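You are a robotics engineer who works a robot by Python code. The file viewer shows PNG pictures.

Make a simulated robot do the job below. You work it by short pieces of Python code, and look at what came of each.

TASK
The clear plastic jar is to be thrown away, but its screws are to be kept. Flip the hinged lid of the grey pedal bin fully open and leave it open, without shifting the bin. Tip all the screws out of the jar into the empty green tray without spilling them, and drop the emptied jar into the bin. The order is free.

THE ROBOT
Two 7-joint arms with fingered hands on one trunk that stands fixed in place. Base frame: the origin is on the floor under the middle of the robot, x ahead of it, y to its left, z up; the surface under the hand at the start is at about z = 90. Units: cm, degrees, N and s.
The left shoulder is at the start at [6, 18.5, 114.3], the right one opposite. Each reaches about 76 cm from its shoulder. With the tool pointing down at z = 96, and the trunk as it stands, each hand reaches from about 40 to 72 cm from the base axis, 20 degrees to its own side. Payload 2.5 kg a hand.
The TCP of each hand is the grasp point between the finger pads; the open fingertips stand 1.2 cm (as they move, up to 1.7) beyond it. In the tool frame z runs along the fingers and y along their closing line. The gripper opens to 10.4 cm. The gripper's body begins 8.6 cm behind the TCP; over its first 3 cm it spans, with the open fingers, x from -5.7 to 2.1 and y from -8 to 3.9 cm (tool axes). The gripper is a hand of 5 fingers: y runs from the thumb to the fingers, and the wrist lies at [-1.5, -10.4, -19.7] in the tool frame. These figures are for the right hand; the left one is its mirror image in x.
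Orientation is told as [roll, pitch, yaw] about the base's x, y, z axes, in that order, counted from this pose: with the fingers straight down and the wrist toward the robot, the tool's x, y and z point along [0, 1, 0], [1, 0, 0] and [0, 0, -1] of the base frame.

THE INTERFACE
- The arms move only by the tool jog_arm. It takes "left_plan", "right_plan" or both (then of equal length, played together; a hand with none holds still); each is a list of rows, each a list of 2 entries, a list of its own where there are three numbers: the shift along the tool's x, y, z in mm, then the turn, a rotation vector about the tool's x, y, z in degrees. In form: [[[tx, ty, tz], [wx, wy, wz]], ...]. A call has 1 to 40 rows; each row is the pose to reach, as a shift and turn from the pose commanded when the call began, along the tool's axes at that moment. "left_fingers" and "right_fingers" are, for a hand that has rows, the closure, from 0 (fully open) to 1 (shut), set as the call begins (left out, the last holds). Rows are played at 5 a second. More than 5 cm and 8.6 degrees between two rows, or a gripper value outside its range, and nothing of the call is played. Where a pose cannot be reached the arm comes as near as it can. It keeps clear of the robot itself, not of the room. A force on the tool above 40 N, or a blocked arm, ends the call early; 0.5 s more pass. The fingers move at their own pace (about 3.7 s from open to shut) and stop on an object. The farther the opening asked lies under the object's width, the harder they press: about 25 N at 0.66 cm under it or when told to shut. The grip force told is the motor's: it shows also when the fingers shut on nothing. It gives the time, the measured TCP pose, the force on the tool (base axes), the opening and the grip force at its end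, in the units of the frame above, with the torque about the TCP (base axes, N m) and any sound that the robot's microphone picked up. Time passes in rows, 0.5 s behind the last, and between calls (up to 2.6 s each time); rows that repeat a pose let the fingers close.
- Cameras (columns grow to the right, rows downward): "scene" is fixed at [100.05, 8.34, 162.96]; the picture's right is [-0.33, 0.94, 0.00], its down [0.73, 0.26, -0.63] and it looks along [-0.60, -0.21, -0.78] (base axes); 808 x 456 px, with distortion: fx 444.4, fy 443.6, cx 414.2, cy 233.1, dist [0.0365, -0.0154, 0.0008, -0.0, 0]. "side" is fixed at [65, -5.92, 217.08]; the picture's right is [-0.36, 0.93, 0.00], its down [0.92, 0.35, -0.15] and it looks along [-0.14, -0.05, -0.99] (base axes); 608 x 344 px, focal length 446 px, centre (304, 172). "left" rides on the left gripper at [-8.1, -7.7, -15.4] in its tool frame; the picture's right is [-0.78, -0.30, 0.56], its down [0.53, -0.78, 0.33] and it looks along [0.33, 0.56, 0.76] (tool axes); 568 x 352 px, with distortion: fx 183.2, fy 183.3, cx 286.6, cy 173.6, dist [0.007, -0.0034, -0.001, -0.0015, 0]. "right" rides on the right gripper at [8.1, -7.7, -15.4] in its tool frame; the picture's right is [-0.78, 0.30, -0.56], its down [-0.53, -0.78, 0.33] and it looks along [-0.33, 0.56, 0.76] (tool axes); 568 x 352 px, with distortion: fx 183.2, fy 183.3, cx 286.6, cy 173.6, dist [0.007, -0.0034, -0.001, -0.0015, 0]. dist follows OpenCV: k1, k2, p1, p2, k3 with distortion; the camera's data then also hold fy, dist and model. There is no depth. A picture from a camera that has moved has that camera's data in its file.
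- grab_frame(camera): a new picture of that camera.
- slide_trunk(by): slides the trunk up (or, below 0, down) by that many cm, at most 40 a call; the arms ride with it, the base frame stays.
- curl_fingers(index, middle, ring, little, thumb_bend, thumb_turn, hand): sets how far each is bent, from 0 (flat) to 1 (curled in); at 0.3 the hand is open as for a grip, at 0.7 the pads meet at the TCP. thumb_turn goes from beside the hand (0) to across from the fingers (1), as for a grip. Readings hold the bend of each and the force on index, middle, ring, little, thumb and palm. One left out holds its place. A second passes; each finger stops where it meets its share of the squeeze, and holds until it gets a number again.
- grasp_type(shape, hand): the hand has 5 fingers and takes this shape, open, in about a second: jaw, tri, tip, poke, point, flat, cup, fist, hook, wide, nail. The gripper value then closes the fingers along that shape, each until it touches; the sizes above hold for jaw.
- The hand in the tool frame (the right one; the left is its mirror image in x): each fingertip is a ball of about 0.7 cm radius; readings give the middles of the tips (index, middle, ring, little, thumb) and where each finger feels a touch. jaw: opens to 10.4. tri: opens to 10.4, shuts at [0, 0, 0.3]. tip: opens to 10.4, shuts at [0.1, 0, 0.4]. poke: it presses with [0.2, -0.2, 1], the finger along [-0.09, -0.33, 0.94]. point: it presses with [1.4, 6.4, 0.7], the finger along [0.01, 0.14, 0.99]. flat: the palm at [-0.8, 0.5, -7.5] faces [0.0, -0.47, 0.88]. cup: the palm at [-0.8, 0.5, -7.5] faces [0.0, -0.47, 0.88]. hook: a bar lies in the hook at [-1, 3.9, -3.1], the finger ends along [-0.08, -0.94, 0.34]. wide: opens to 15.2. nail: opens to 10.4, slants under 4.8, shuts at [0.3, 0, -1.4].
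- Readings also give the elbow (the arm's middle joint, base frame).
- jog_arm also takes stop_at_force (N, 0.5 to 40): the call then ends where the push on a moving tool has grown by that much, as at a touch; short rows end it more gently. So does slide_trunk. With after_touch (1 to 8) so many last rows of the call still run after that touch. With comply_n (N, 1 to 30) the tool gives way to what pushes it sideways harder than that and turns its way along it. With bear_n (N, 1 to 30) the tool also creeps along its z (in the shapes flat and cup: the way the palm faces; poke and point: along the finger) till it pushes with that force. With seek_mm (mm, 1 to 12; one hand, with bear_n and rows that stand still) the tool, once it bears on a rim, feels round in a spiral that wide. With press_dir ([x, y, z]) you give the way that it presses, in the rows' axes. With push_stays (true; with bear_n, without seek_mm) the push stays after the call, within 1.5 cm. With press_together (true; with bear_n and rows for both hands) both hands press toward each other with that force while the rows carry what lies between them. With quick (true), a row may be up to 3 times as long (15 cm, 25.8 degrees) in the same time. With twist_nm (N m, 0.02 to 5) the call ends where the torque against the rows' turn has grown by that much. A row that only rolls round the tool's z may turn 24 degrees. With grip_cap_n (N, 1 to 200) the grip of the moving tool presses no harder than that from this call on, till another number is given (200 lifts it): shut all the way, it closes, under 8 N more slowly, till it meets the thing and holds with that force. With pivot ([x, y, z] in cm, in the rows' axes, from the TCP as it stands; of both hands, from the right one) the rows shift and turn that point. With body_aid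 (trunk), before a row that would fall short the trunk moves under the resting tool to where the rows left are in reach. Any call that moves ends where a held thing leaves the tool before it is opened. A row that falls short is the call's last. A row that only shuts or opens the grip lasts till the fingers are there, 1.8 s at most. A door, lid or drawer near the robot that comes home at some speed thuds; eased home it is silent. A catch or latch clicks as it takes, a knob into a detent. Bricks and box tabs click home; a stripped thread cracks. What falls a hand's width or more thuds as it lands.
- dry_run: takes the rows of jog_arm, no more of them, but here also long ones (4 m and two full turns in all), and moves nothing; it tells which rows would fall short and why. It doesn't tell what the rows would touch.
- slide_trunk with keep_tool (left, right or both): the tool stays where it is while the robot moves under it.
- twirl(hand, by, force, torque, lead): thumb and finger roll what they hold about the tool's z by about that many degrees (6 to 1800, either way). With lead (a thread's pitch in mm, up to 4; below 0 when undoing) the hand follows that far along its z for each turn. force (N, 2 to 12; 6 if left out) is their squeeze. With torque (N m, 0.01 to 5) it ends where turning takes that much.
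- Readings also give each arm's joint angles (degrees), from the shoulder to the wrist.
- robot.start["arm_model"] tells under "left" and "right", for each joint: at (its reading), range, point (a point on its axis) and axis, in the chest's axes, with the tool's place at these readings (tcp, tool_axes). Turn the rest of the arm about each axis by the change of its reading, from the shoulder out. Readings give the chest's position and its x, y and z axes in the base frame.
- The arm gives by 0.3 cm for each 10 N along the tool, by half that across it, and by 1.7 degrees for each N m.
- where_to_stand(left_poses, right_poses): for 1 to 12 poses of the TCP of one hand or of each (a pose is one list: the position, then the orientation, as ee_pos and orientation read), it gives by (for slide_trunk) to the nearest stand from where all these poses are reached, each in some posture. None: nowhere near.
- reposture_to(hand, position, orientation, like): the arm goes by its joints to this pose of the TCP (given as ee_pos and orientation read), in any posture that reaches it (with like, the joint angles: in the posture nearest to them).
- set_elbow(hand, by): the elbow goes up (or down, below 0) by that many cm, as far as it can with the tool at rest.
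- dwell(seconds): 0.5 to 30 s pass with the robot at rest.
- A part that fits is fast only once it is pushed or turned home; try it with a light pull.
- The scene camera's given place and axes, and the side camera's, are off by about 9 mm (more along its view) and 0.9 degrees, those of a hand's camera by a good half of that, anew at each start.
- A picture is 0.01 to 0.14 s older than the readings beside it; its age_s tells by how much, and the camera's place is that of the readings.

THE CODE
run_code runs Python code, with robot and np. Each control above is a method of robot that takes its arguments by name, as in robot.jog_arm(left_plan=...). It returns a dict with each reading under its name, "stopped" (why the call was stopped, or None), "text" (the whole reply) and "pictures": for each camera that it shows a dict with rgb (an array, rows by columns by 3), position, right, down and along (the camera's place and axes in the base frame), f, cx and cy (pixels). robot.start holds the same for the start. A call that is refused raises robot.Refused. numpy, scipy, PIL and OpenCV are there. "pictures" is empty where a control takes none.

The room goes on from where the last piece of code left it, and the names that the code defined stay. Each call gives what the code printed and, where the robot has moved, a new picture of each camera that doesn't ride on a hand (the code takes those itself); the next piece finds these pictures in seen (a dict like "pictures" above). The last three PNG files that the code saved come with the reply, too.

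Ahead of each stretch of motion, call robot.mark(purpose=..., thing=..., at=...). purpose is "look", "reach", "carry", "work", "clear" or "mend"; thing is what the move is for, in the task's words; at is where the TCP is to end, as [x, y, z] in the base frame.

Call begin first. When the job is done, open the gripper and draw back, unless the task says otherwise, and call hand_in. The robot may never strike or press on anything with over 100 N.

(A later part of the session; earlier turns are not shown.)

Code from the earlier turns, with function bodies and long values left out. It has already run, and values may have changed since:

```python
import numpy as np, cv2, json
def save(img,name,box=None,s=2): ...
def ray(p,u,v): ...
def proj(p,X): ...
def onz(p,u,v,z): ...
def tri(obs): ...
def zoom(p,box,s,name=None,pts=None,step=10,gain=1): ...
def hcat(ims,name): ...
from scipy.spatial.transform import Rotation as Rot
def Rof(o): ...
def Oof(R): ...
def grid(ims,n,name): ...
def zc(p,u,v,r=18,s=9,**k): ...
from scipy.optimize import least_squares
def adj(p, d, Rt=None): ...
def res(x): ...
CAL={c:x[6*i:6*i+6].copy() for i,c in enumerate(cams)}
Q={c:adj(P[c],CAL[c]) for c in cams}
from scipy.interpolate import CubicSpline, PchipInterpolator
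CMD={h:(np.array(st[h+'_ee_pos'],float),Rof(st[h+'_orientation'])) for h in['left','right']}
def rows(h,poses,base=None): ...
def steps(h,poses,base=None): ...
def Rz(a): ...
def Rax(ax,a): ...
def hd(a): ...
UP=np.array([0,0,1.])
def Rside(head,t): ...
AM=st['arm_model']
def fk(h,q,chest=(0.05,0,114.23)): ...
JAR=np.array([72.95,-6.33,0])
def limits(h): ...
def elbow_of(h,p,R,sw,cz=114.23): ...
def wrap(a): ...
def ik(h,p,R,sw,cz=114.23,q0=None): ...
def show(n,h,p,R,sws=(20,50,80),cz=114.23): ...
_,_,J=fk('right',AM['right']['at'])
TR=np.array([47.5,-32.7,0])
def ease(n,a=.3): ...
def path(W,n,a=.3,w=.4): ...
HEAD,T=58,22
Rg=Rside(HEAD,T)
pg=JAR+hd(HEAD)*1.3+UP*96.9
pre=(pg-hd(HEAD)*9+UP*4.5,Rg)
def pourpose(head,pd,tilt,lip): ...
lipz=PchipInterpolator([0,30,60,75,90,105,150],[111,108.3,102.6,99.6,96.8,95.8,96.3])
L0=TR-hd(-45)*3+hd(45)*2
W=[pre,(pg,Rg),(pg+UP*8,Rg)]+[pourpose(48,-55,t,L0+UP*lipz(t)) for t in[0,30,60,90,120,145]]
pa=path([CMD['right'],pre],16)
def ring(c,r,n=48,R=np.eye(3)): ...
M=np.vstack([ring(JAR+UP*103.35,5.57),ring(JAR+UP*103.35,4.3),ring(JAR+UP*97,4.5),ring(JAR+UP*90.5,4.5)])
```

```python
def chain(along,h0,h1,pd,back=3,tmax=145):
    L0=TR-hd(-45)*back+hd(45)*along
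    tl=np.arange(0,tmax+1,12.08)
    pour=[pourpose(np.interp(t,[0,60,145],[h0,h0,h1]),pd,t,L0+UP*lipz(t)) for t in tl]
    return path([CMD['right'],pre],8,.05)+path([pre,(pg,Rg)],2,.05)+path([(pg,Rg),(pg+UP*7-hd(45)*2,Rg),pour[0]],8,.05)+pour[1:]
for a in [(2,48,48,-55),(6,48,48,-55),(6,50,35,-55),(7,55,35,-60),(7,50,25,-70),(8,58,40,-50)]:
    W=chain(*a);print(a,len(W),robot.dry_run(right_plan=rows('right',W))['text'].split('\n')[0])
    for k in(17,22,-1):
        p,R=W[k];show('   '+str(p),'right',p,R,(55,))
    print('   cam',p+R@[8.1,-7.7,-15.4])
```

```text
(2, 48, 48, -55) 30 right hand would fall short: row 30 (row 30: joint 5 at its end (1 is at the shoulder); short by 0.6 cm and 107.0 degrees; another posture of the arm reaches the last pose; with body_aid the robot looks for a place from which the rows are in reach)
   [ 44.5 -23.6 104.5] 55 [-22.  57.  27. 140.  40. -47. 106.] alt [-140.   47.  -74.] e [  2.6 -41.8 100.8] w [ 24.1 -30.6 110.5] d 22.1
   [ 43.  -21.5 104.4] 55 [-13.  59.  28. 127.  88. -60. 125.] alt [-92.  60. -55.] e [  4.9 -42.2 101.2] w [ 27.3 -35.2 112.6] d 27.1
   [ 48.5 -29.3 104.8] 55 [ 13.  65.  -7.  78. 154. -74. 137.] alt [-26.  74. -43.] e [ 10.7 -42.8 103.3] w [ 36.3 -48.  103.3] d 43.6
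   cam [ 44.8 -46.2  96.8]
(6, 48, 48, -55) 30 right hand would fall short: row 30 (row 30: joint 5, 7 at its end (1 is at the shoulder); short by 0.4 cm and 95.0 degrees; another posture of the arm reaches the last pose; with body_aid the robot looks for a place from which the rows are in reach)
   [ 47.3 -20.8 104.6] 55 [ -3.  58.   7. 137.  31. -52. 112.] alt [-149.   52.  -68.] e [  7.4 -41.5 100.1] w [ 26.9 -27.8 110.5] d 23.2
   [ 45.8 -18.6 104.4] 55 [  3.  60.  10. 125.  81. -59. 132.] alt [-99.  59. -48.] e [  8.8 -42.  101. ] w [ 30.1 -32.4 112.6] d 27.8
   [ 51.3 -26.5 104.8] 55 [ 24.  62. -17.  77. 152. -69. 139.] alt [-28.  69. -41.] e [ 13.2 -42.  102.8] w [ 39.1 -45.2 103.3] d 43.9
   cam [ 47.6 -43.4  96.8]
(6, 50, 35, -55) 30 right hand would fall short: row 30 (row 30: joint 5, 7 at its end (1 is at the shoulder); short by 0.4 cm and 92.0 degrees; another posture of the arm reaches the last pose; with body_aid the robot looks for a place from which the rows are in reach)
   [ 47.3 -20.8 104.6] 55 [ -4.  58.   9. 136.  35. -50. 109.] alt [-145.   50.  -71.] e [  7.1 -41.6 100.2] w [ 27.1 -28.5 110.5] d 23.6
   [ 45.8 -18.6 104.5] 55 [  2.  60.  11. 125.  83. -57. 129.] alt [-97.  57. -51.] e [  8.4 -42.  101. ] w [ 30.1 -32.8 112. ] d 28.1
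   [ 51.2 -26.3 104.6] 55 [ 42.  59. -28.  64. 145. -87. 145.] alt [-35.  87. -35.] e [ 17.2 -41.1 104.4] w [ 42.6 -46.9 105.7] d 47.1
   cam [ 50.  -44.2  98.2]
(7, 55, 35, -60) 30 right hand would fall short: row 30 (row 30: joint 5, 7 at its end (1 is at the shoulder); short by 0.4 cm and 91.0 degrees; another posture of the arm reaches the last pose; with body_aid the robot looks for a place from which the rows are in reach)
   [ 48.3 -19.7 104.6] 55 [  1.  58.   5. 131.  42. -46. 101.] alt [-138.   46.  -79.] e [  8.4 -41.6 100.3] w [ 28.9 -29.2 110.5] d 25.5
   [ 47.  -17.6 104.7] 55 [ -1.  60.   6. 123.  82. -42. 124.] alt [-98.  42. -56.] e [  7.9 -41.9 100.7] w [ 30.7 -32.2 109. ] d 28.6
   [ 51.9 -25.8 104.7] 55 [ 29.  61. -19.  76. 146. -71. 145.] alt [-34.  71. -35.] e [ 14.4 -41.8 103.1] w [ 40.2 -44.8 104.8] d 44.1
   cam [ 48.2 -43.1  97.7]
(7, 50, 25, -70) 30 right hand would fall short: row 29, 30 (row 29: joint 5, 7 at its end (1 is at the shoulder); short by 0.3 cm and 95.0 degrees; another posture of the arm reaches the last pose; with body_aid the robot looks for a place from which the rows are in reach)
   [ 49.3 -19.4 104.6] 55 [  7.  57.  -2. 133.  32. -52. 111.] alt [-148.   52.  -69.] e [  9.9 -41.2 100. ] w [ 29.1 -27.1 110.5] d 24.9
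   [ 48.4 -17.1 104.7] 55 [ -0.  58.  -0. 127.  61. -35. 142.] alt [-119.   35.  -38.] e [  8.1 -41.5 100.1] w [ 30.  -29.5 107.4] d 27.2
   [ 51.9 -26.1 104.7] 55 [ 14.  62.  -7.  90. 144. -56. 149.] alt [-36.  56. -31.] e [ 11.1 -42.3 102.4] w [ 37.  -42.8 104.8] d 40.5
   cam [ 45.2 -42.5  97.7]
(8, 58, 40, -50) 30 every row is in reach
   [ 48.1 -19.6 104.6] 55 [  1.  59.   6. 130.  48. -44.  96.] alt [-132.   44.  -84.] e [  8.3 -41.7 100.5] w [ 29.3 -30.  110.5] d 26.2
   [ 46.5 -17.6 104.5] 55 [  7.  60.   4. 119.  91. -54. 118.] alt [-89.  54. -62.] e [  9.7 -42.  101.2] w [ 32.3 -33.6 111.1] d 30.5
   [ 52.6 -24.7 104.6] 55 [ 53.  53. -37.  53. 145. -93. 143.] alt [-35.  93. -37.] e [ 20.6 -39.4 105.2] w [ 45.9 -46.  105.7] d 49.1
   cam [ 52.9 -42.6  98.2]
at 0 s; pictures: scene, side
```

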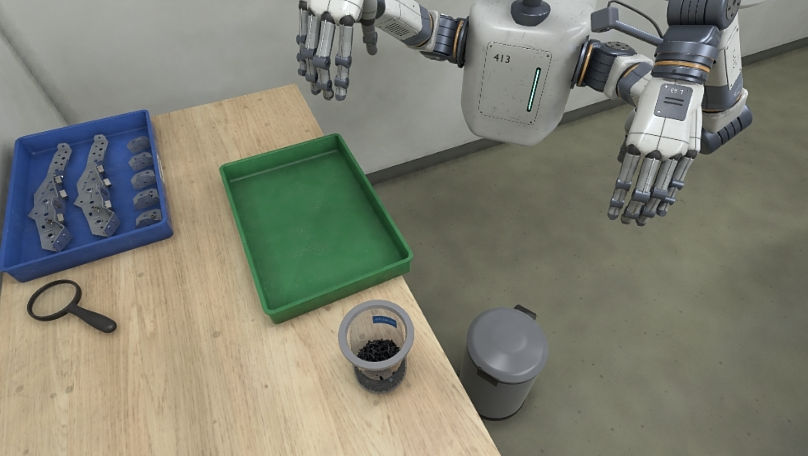

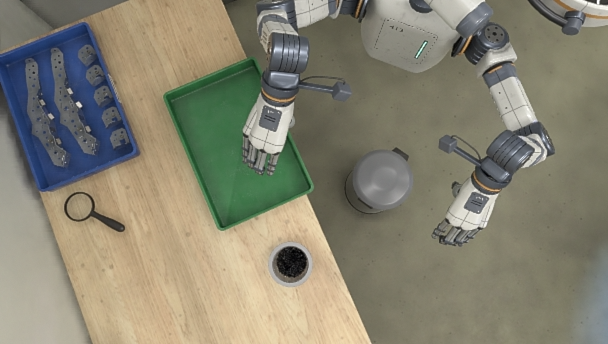

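```python
def rows(h,poses,base=None):
    p0,Rr=base or CMD[h];out=[];prev=np.zeros(3)
    for p,R in poses:
        v=np.degrees(Rot.from_matrix(Rr.T@R).as_rotvec());n=np.linalg.norm(v)
        if n>1 and np.linalg.norm(v-v/n*360-prev)<np.linalg.norm(v-prev): v=v-v/n*360
        prev=v;out.append([(Rr.T@(p-p0)*10).round(2).tolist(),v.round(3).tolist()])
    return out
def brief(r,hs=('right',)):
    print('t',r['time'],'stopped',r['stopped'],'chest',r.get('chest position'),{k:v for k,v in r.items() if 'sound' in k or 'touch' in k or 'heard' in k})
    for h in hs: print({k[len(h)+1:]:v for k,v in r.items() if k.startswith(h+'_')})
def go(left=None,right=None,**k):
    global last
    a={}
    if left:a['left_plan']=rows('left',left)
    if right:a['right_plan']=rows('right',right)
    last=r=robot.jog_arm(**a,**k)
    for h,pl in(('left',left),('right',right)):
        if pl: CMD[h]=pl[-1] if not r['stopped'] else (np.array(r[h+'_ee_pos']),Rof(r[h+'_orientation']))
    brief(r,[h for h,pl in(('left',left),('right',right)) if pl]);return r
def cam(c): return adj(robot.grab_frame(camera=c)['pictures'][c],CAL[c])
tx=robot.dry_run(right_plan=rows('right',chain(6,52,38,-55)))['text'];print(tx)
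if tx.startswith('every'):
    robot.mark(purpose='reach',thing='clear plastic jar',at=pg.round(1).tolist())
    r=robot.grasp_type(shape='wide',hand='right')
    r=go(right=path([CMD['right'],pre],16))
    pr=cam('right');zoom(pr,(0,0,568,352),2,'a.png',pts=M,step=50)
```

```text
every row is in reach
right fingertips at the last pose, as now bent (base frame): [[49.2, -22.2, 101.1], [48.2, -21.6, 102.4], [46.9, -21.5, 103.5], [44.8, -22.6, 104.1], [53.8, -30.3, 108.2]]
t 4.6 stopped None chest [0.05, -0.01, 114.27] {}
{'ee_pos': [68.82, -12.84, 101.67], 'orientation': [68.0, 0.0, -32.3], 'ft_force': [0.3, 1.3, 0.5], 'wrist_torque': [-0.03, 0.0, 0.02], 'grip_width': 15.18, 'grip_force': 0.0, 'shape': 'wide', 'bend': [0.14, 0.16, 0.13, 0.0, 0.0, 1.0], 'finger forces': [0.0, 0.1, 0.0, 0.0, 0.1, 0.0], 'fingertips': [[0.59, 8.21, -1.4], [-1.08, 8.32, -1.33], [-2.79, 8.34, -1.75], [-4.59, 7.66, -3.67], [0.05, -8.34, -1.47]], 'joint angles': [61.9, 37.8, -56.1, 74.1, -134.9, 27.1, -83.5], 'elbow': [26.14, -33.74, 104.83]}
at 5 s; pictures: scene, side, a.png
```

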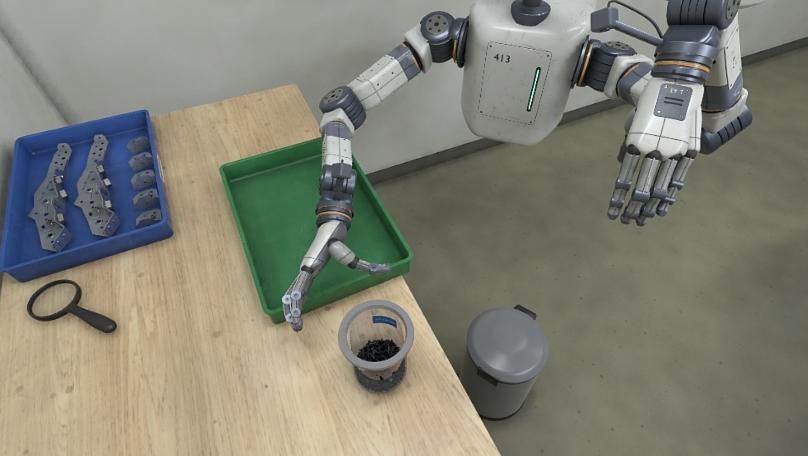

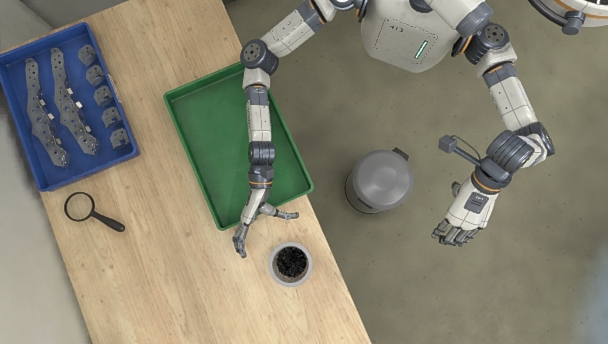

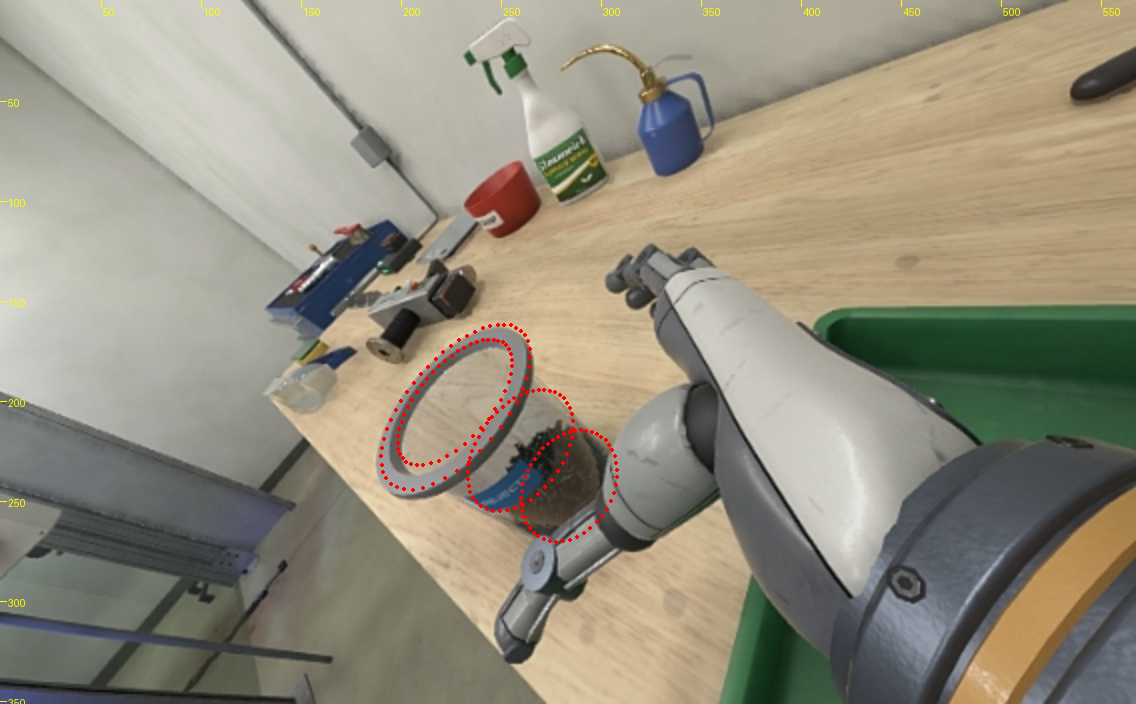

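```python
pg=JAR+hd(HEAD)*1.3+hd(HEAD+90)*0.1+UP*96.8
mid=(pg-hd(HEAD)*4.5+UP*1.2,Rg)
r=go(right=path([CMD['right'],mid,(pg,Rg)],9),right_fingers=0.15)
pr=cam('right');zoom(pr,(150,100,450,352),4,'a.png',step=50)
if not r['stopped'] and max(r['right_finger forces'])<1:
    r=go(right=[(pg,Rg)]*2,right_fingers=1.0,grip_cap_n=22)
    pr=cam('right');zoom(pr,(150,100,450,352),4,'b.png',step=50,pts=M[:48])
    zoom(cam('scene'),(300,230,460,410),5,'c.png',step=20,pts=M[:48])
```

```text
t 6.8 stopped None chest [0.05, 0.0, 114.27] {}
{'ee_pos': [73.5, -5.08, 97.03], 'orientation': [68.0, 0.0, -32.1], 'ft_force': [0.1, -0.4, 0.1], 'wrist_torque': [0.0, -0.03, -0.02], 'grip_width': 12.76, 'grip_force': 0.1, 'shape': 'wide', 'bend': [0.23, 0.24, 0.22, 0.14, 0.0, 1.0], 'finger forces': [0.1, 0.1, 0.0, 0.0, 0.0, 0.1], 'fingertips': [[0.57, 7.1, -0.51], [-1.1, 7.04, -0.37], [-2.74, 7.2, -0.77], [-4.35, 6.88, -2.85], [0.02, -7.12, -0.5]], 'joint angles': [65.1, 17.0, -59.1, 47.8, -139.7, 18.1, -85.8], 'elbow': [29.96, -24.93, 104.36]}
t 9.5 stopped None chest [0.06, -0.02, 114.27] {'right_touch': [[0.89, 3.6, -3.97], [-1.07, 3.99, 0.46], [-2.75, 4.11, 0.02], None, [0.2, -4.43, -2.66]]}
{'ee_pos': [73.61, -5.16, 97.02], 'orientation': [68.1, 0.0, -32.2], 'ft_force': [1.4, -1.0, 0.7], 'mean force': [-0.27, -0.19, 0.16], 'wrist_torque': [0.03, -0.01, 0.02], 'grip_width': 9.82, 'grip_force': 22.5, 'shape': 'wide', 'bend': [0.31, 0.41, 0.4, 0.41, 0.35, 0.98], 'finger forces': [23.4, 5.9, 3.4, 0.0, 29.4, 0.0], 'fingertips': [[0.6, 5.67, 0.29], [-1.13, 4.51, 0.4], [-2.75, 4.6, 0.06], [-4.22, 4.59, -1.36], [0.04, -5.44, 0.31]], 'touch': [[0.89, 3.6, -3.97], [-1.07, 3.99, 0.46], [-2.75, 4.11, 0.02], None, [0.2, -4.43, -2.66]], 'joint angles': [65.1, 17.0, -59.0, 47.7, -139.8, 18.1, -85.7],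 'elbow': [29.96, -24.93, 104.36]}
at 10 s; pictures: scene, side, a.png, b.png, c.png
```

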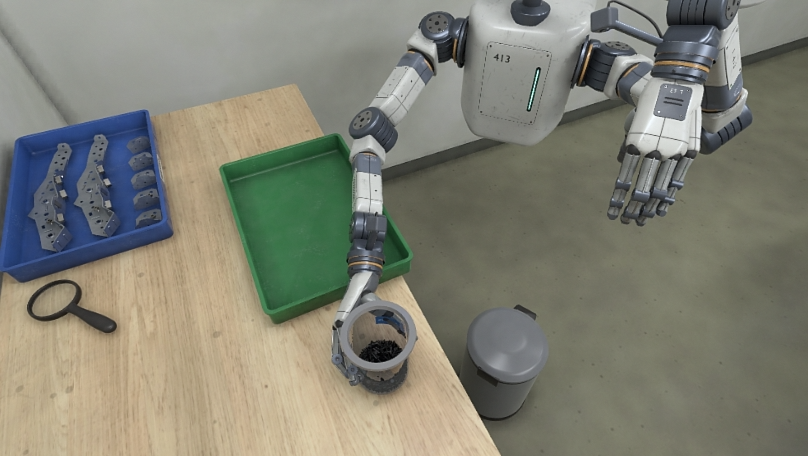

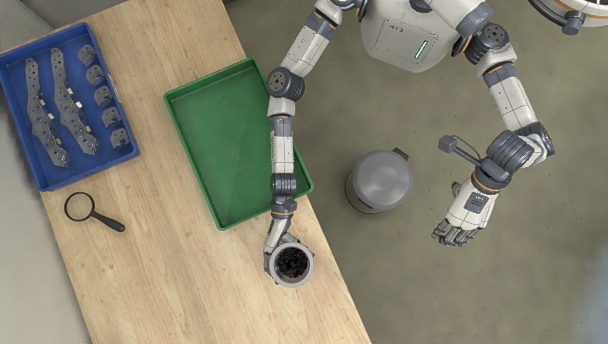

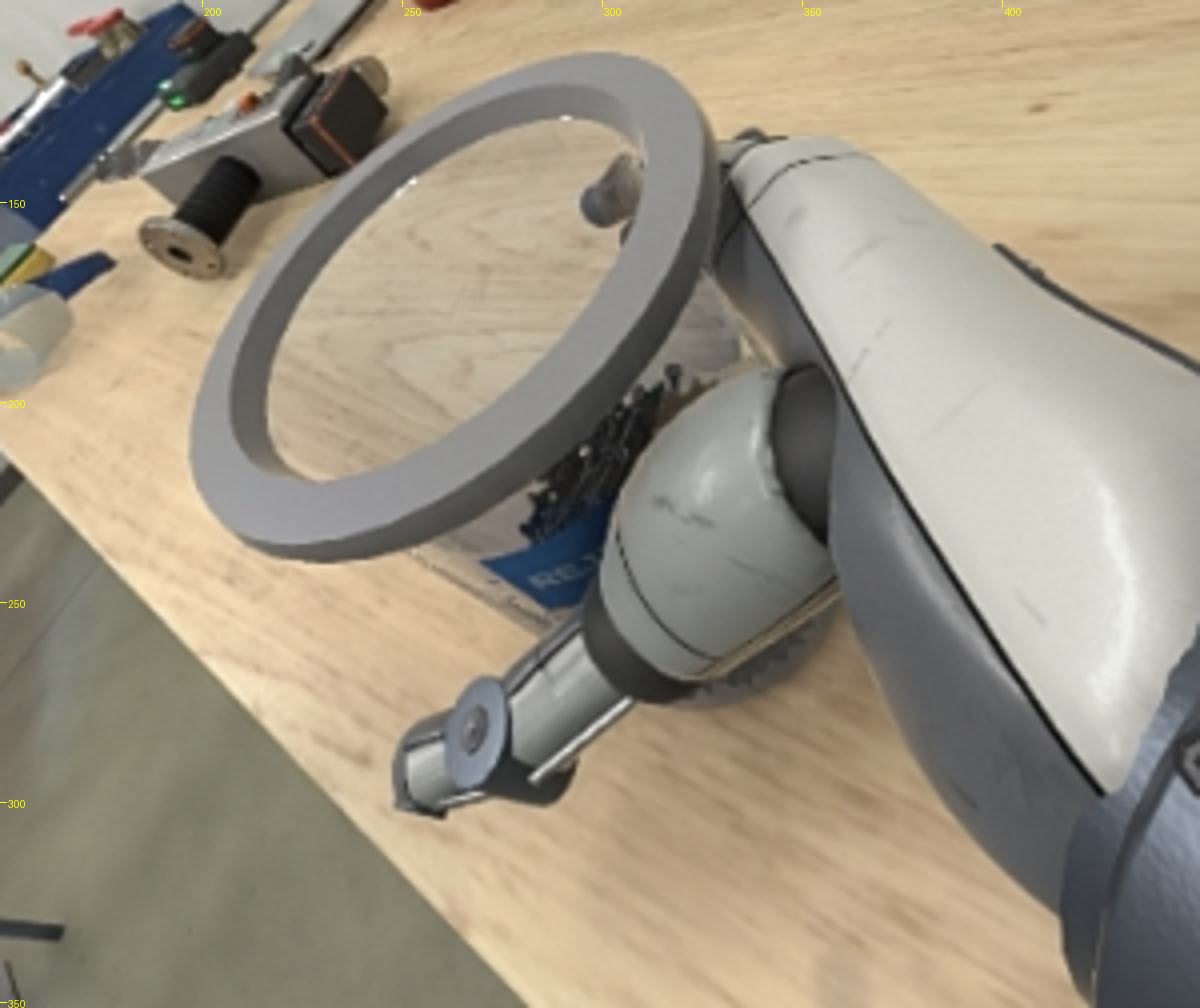

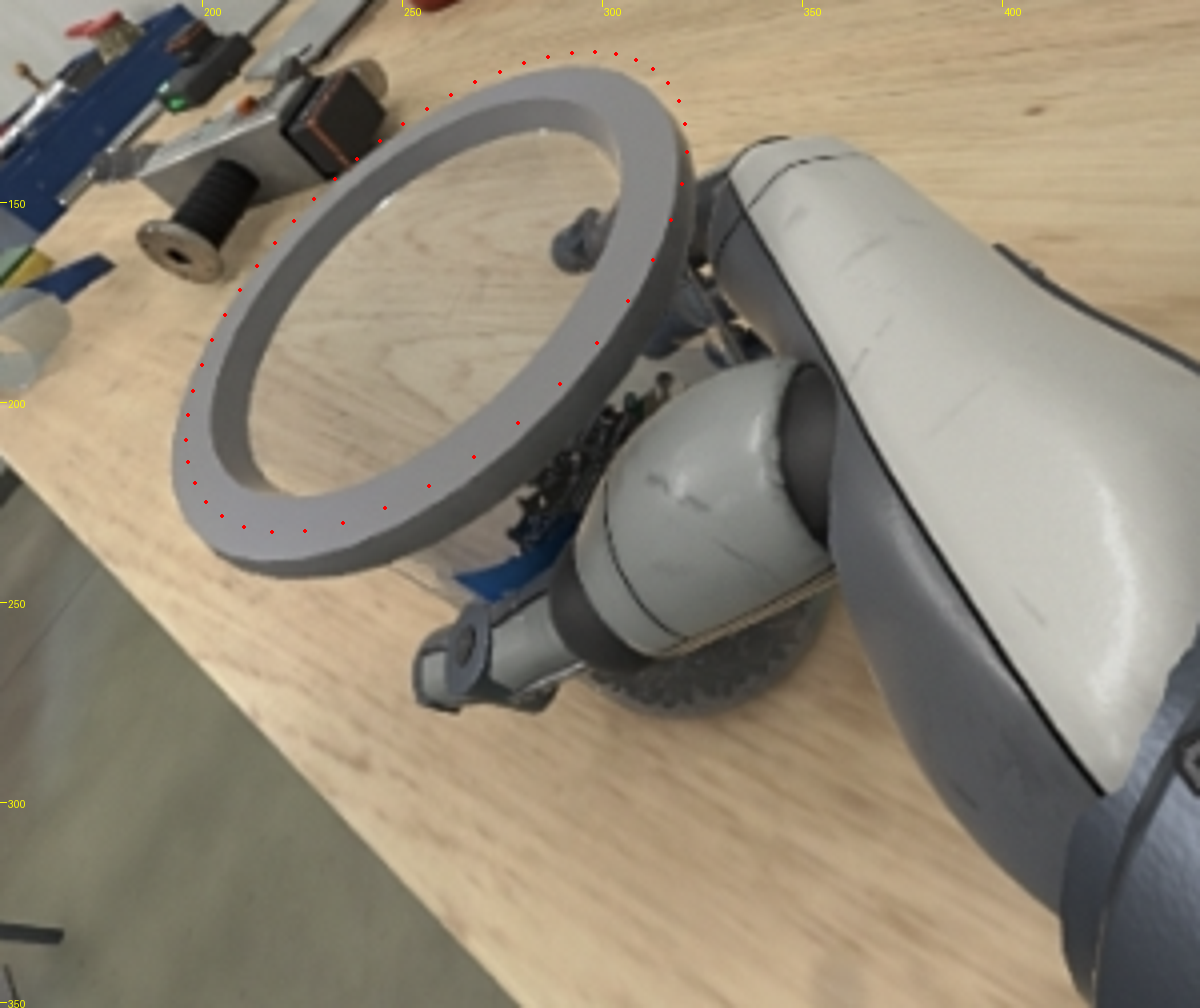

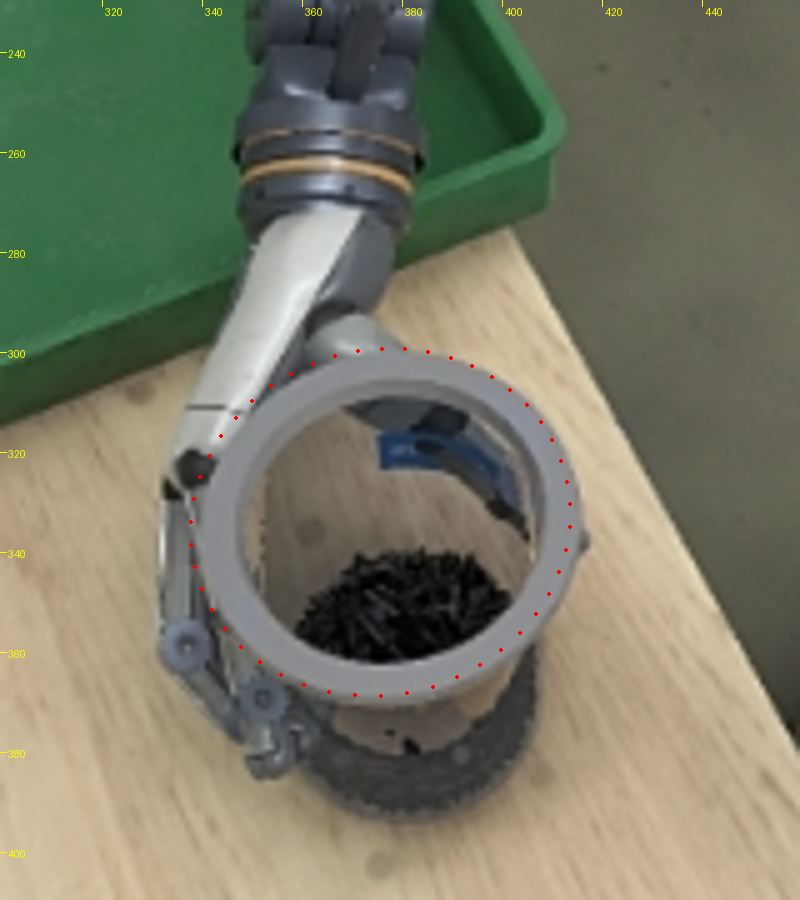

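```python
L0=TR-hd(-45)*3+hd(45)*5
p0=pourpose(52,-55,0,L0+UP*lipz(0))
robot.mark(purpose='carry',thing='clear plastic jar',at=p0[0].round(1).tolist())
lift=(pg+UP*7.8-hd(45)*4,Rg)
r=go(right=path([CMD['right'],(pg+UP*3-hd(45)*.3,Rg),lift],8))
pr2=cam('right')
hcat([zoom(pr,(170,100,400,300),3,step=50),zoom(pr2,(170,100,400,300),3,step=50)],'a.png')
```

```text
t 11.6 stopped None chest [0.1, -0.01, 114.26] {'right_touch': [[0.71, 4.4, -2.02], [-1.12, 4.23, 0.43], [-2.75, 4.14, 0.07], None, [0.21, -4.37, -2.67]]}
{'ee_pos': [70.75, -7.94, 104.65], 'orientation': [68.1, 0.1, -32.2], 'ft_force': [0.0, 0.1, -5.0], 'wrist_torque': [0.07, 0.01, 0.07], 'grip_width': 9.54, 'grip_force': 22.3, 'shape': 'wide', 'bend': [0.35, 0.4, 0.4, 0.4, 0.33, 0.98], 'finger forces': [14.2, 8.0, 4.5, 0.0, 27.8, 0.1], 'fingertips': [[0.48, 5.26, 0.43], [-1.07, 4.56, 0.34], [-2.79, 4.72, 0.1], [-4.18, 4.75, -1.44], [-0.1, -5.74, 0.26]], 'touch': [[0.71, 4.4, -2.02], [-1.12, 4.23, 0.43], [-2.75, 4.14, 0.07], None, [0.21, -4.37, -2.67]], 'joint angles': [67.0, 28.9, -55.6, 69.3, -139.9, 32.6, -80.6], 'elbow': [28.89, -30.18, 106.03]}
at 12 s; pictures: scene, side, a.png
```

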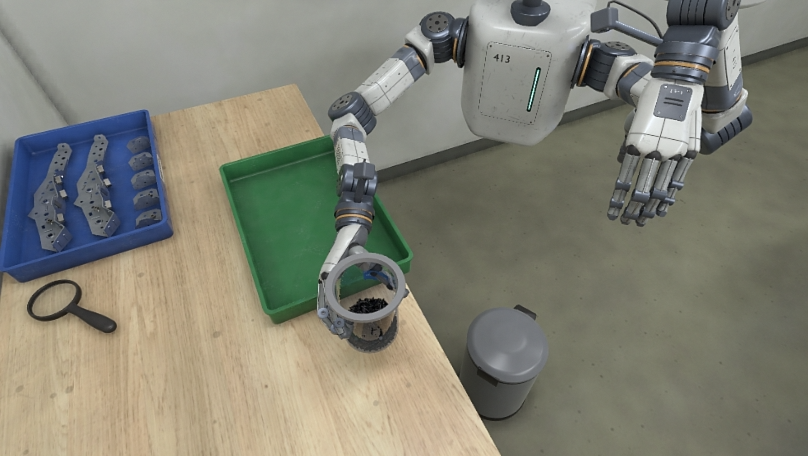

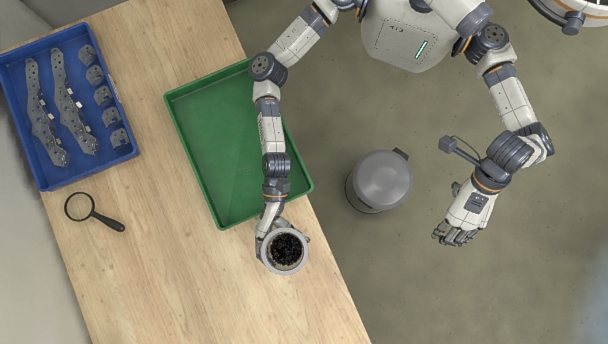

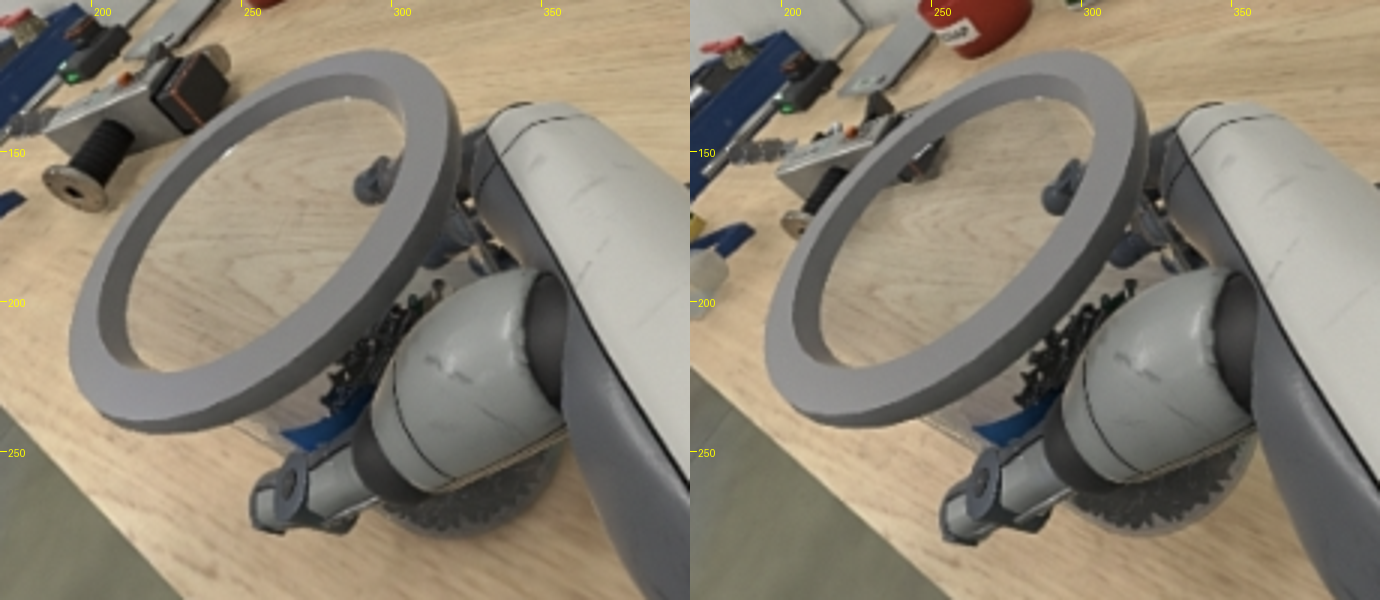

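```python
lipz=PchipInterpolator([0,30,60,75,90,105,120,150],[111,108.5,103.2,100.3,97.7,96.2,95.9,96.6])
def pp(t):
    back=np.interp(t,[0,90,120],[2,2,3.0])
    return pourpose(np.interp(t,[0,55,145],[52,52,36]),-54,t,TR-hd(-45)*back+hd(45)*4.5+UP*lipz(t))
a=pp(8);b=pp(30)
W=[CMD['right'],(np.r_[(CMD['right'][0][:2]+pp(30)[0][:2])/2,105.5],pourpose(55,-54,6,L0)[1]),(b[0]+hd(45)*2.5,b[1]),pp(55)]
pa=path(W,18);print(steps('right',pa))
tx=robot.dry_run(right_plan=rows('right',pa+[pp(t) for t in range(65,151,10)]))['text'];print(tx)
if tx.startswith('every'):
    robot.mark(purpose='carry',thing='clear plastic jar',at=pa[-1][0].round(1).tolist())
    r=go(right=pa)
    pr2=cam('right');zoom(pr2,(0,0,568,352),2,'a.png',step=50)
    zoom(cam('scene'),(200,20,460,330),3,'b.png',step=50)
```

```text
(np.float64(2.6756149921778767), np.float64(6.099679121175196))
every row is in reach
right fingertips at the last pose, as now bent (base frame): [[48.1, -23.6, 101.7], [47.4, -23.7, 103.3], [46.1, -23.5, 104.4], [44.3, -24.3, 105.0], [52.9, -30.9, 108.4]]
t 15.7 stopped None chest [0.08, -0.02, 114.26] {'right_touch': [[0.69, 4.38, -1.91], [-1.23, 4.22, 0.47], [-2.81, 4.28, 0.12], None, [0.27, -4.25, -2.67]]}
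{'ee_pos': [45.1, -20.28, 105.36], 'orientation': [89.7, 51.9, -27.4], 'ft_force': [-0.5, 0.3, -5.6], 'wrist_torque': [-0.12, -0.17, 0.02], 'grip_width': 8.91, 'grip_force': 22.0, 'shape': 'wide', 'bend': [0.35, 0.39, 0.39, 0.4, 0.35, 0.99], 'finger forces': [12.4, 8.2, 4.3, 0.0, 22.7, 0.0], 'fingertips': [[0.48, 5.26, 0.43], [-1.22, 4.73, 0.5], [-2.82, 4.87, 0.08], [-4.25, 4.85, -1.34], [-0.09, -5.27, 0.37]], 'touch': [[0.69, 4.38, -1.91], [-1.23, 4.22, 0.47], [-2.81, 4.28, 0.12], None, [0.27, -4.25, -2.67]], 'joint angles': [34.7, 97.1, -41.9, 124.3, -68.4, 20.8, -67.9], 'elbow': [6.33, -45.32, 116.96]}
at 16 s; pictures: scene, side, a.png, b.png
```

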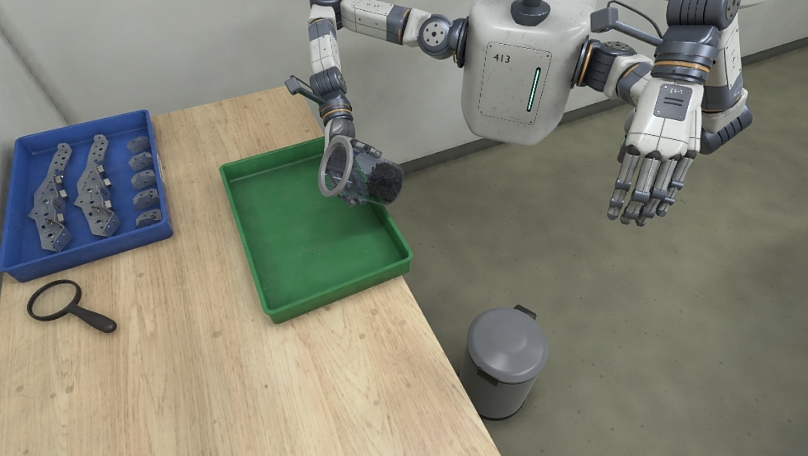

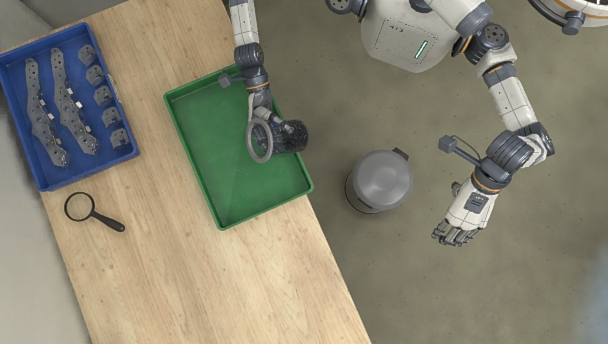

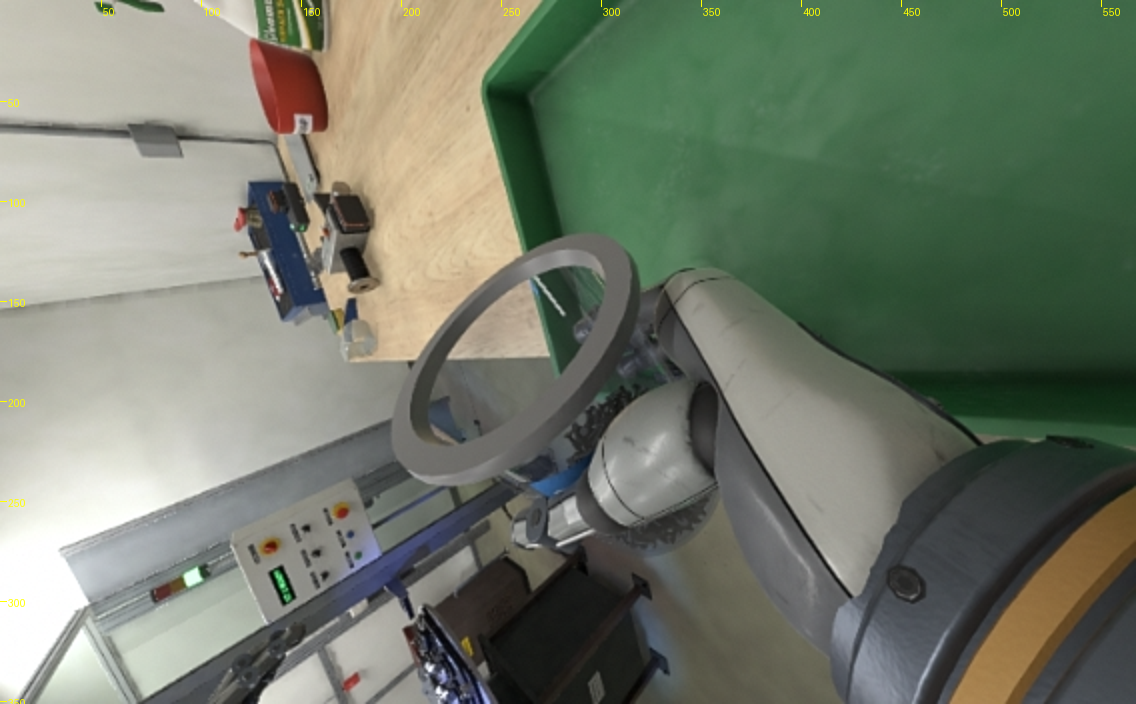

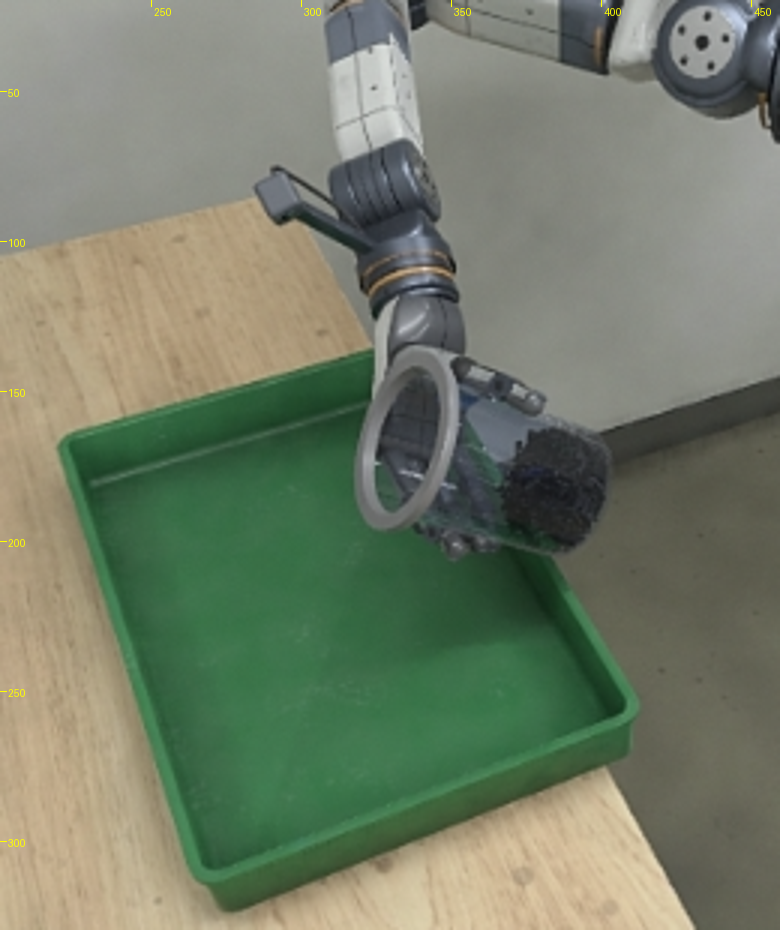

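```python
ts=55+np.cumsum([2,3.5,4.5,4.5,4.5,4,3.5,3,2.5,2.2,2,2,1.8]+[1.5]*14)
print(ts[-1])
pa=[pp(t) for t in ts];print(steps('right',pa))
robot.mark(purpose='work',thing='screws into the green tray',at=pp(140)[0].round(1).tolist())
r=go(right=pa)
print(r['text'][-300:])
pr2=cam('right');zoom(pr2,(0,0,568,352),2,'a.png',step=50)
zoom(cam('scene'),(200,80,460,330),4,'b.png',step=50)
```

```text
116.0
(np.float64(0.3831479587061198), np.float64(4.570521959064461))
t 22.2 stopped None chest [0.07, -0.02, 114.27] {'right_touch': [[1.05, 3.84, -3.88], [-1.14, 4.27, 0.37], [-2.8, 4.36, 0.0], [-4.21, 3.8, -1.78], [0.18, -4.11, -2.68]]}
{'ee_pos': [47.62, -23.99, 104.04], 'orientation': [-122.6, 63.2, 114.1], 'ft_force': [-0.6, 1.1, -1.0], 'wrist_torque': [0.03, 0.0, -0.04], 'grip_width': 8.75, 'grip_force': 22.1, 'shape': 'wide', 'bend': [0.34, 0.39, 0.38, 0.42, 0.35, 0.98], 'finger forces': [22.4, 8.4, 2.1, 1.1, 31.5, 0.0], 'fingertips': [[0.62, 5.43, 0.43], [-1.06, 4.68, 0.42], [-2.81, 4.87, 0.04], [-4.31, 4.6, -1.37], [0.0, -4.84, 0.41]], 'touch': [[1.05, 3.84, -3.88], [-1.14, 4.27, 0.37], [-2.8, 4.36, 0.0], [-4.21, 3.8, -1.78], [0.18, -4.11, -2.68]], 'joint angles': [39.2, 79.2, -41.8, 90.8, -30.3, 61.7, -57.3], 'elbow': [10.92, -44.82, 110.5]}
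, 79.2, -41.8, 90.8, -30.3, 61.7, -57.3]
right_elbow: [10.92, -44.82, 110.5]
right joints allow a turn about the tool's z of: [290.0, -50.0]
trunk travel left (down, up): [-53.8, 40.2]
chest position: [0.07, -0.02, 114.27]
chest axes: [[1.0, 0.0, -0.0002], [0.0, 1.0, 0.0001], [0.0002, -0.0001, 1.0]]
at 24 s; pictures: scene, side, a.png, b.png
```

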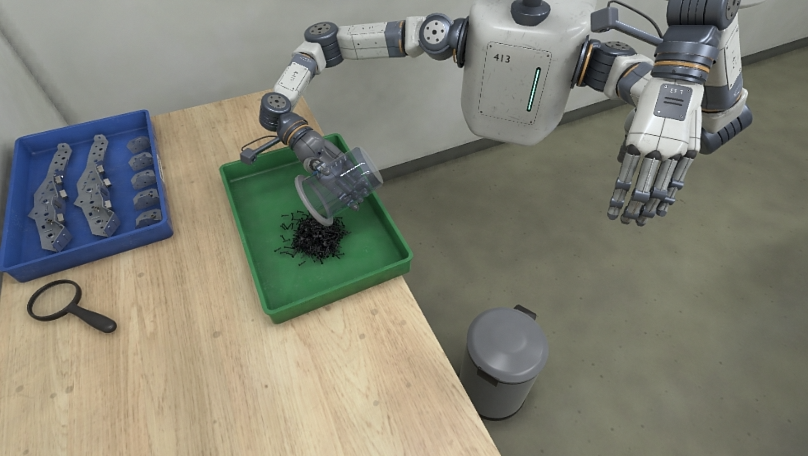

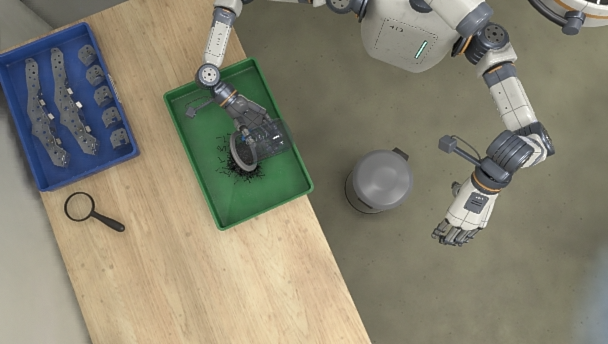

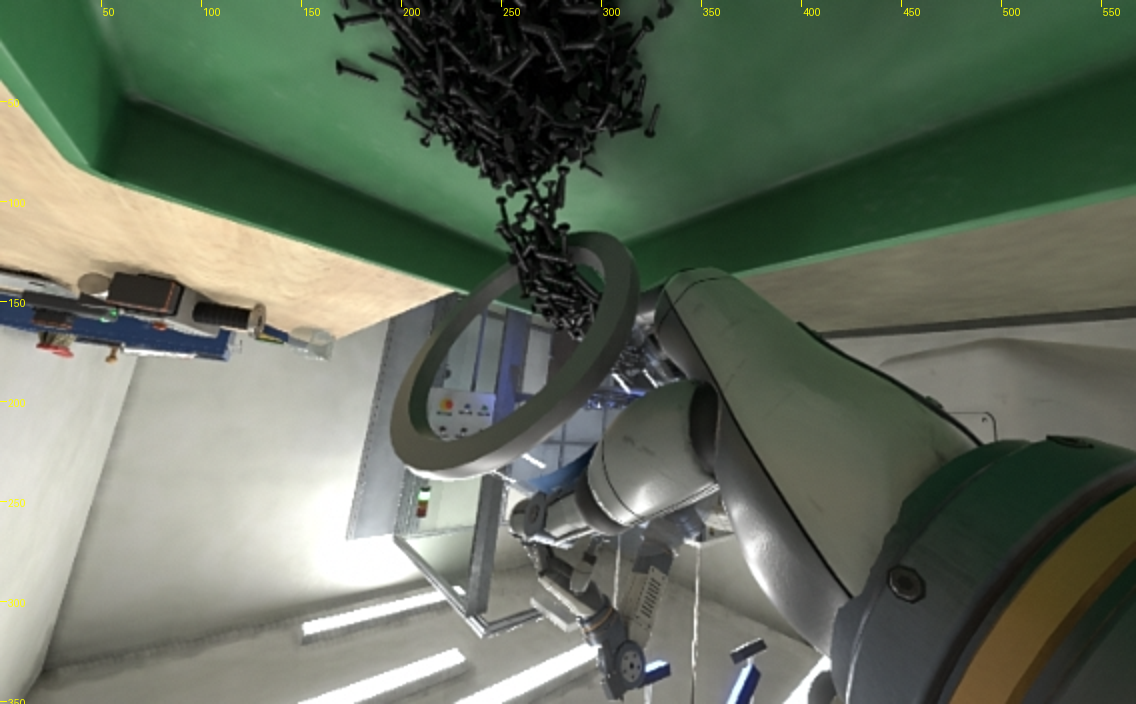

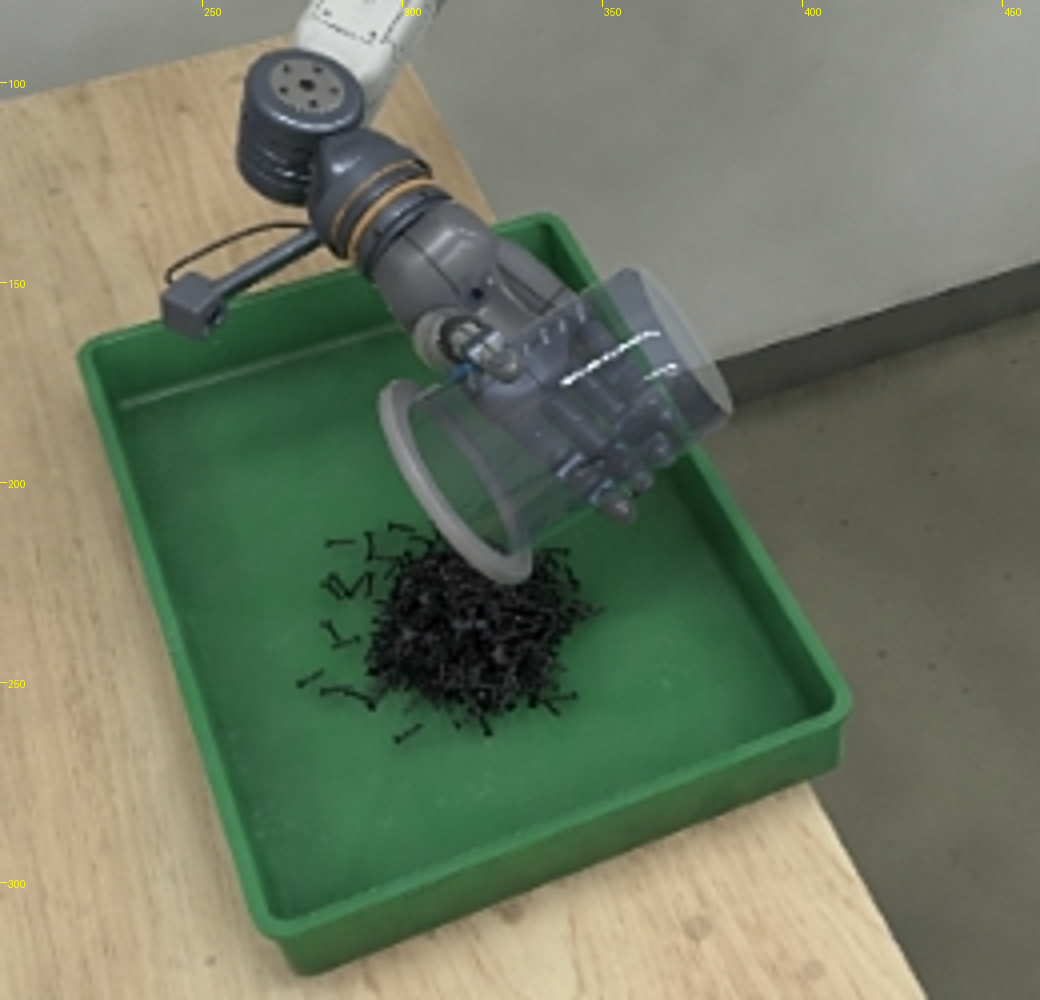

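```python
pr2=cam('right');zoom(pr2,(170,70,400,300),4,'a.png',step=50,gain=1.4)
hcat([zoom(cam('scene'),(280,135,395,240),7,step=50,gain=1.5),zoom(cam('side'),(210,100,300,190),8,step=50,gain=1.5)],'b.png')
zoom(cam('left'),(0,0,568,352),2,'c.png',step=50)
```

```text
at 24 s; pictures: a.png, b.png, c.png
```

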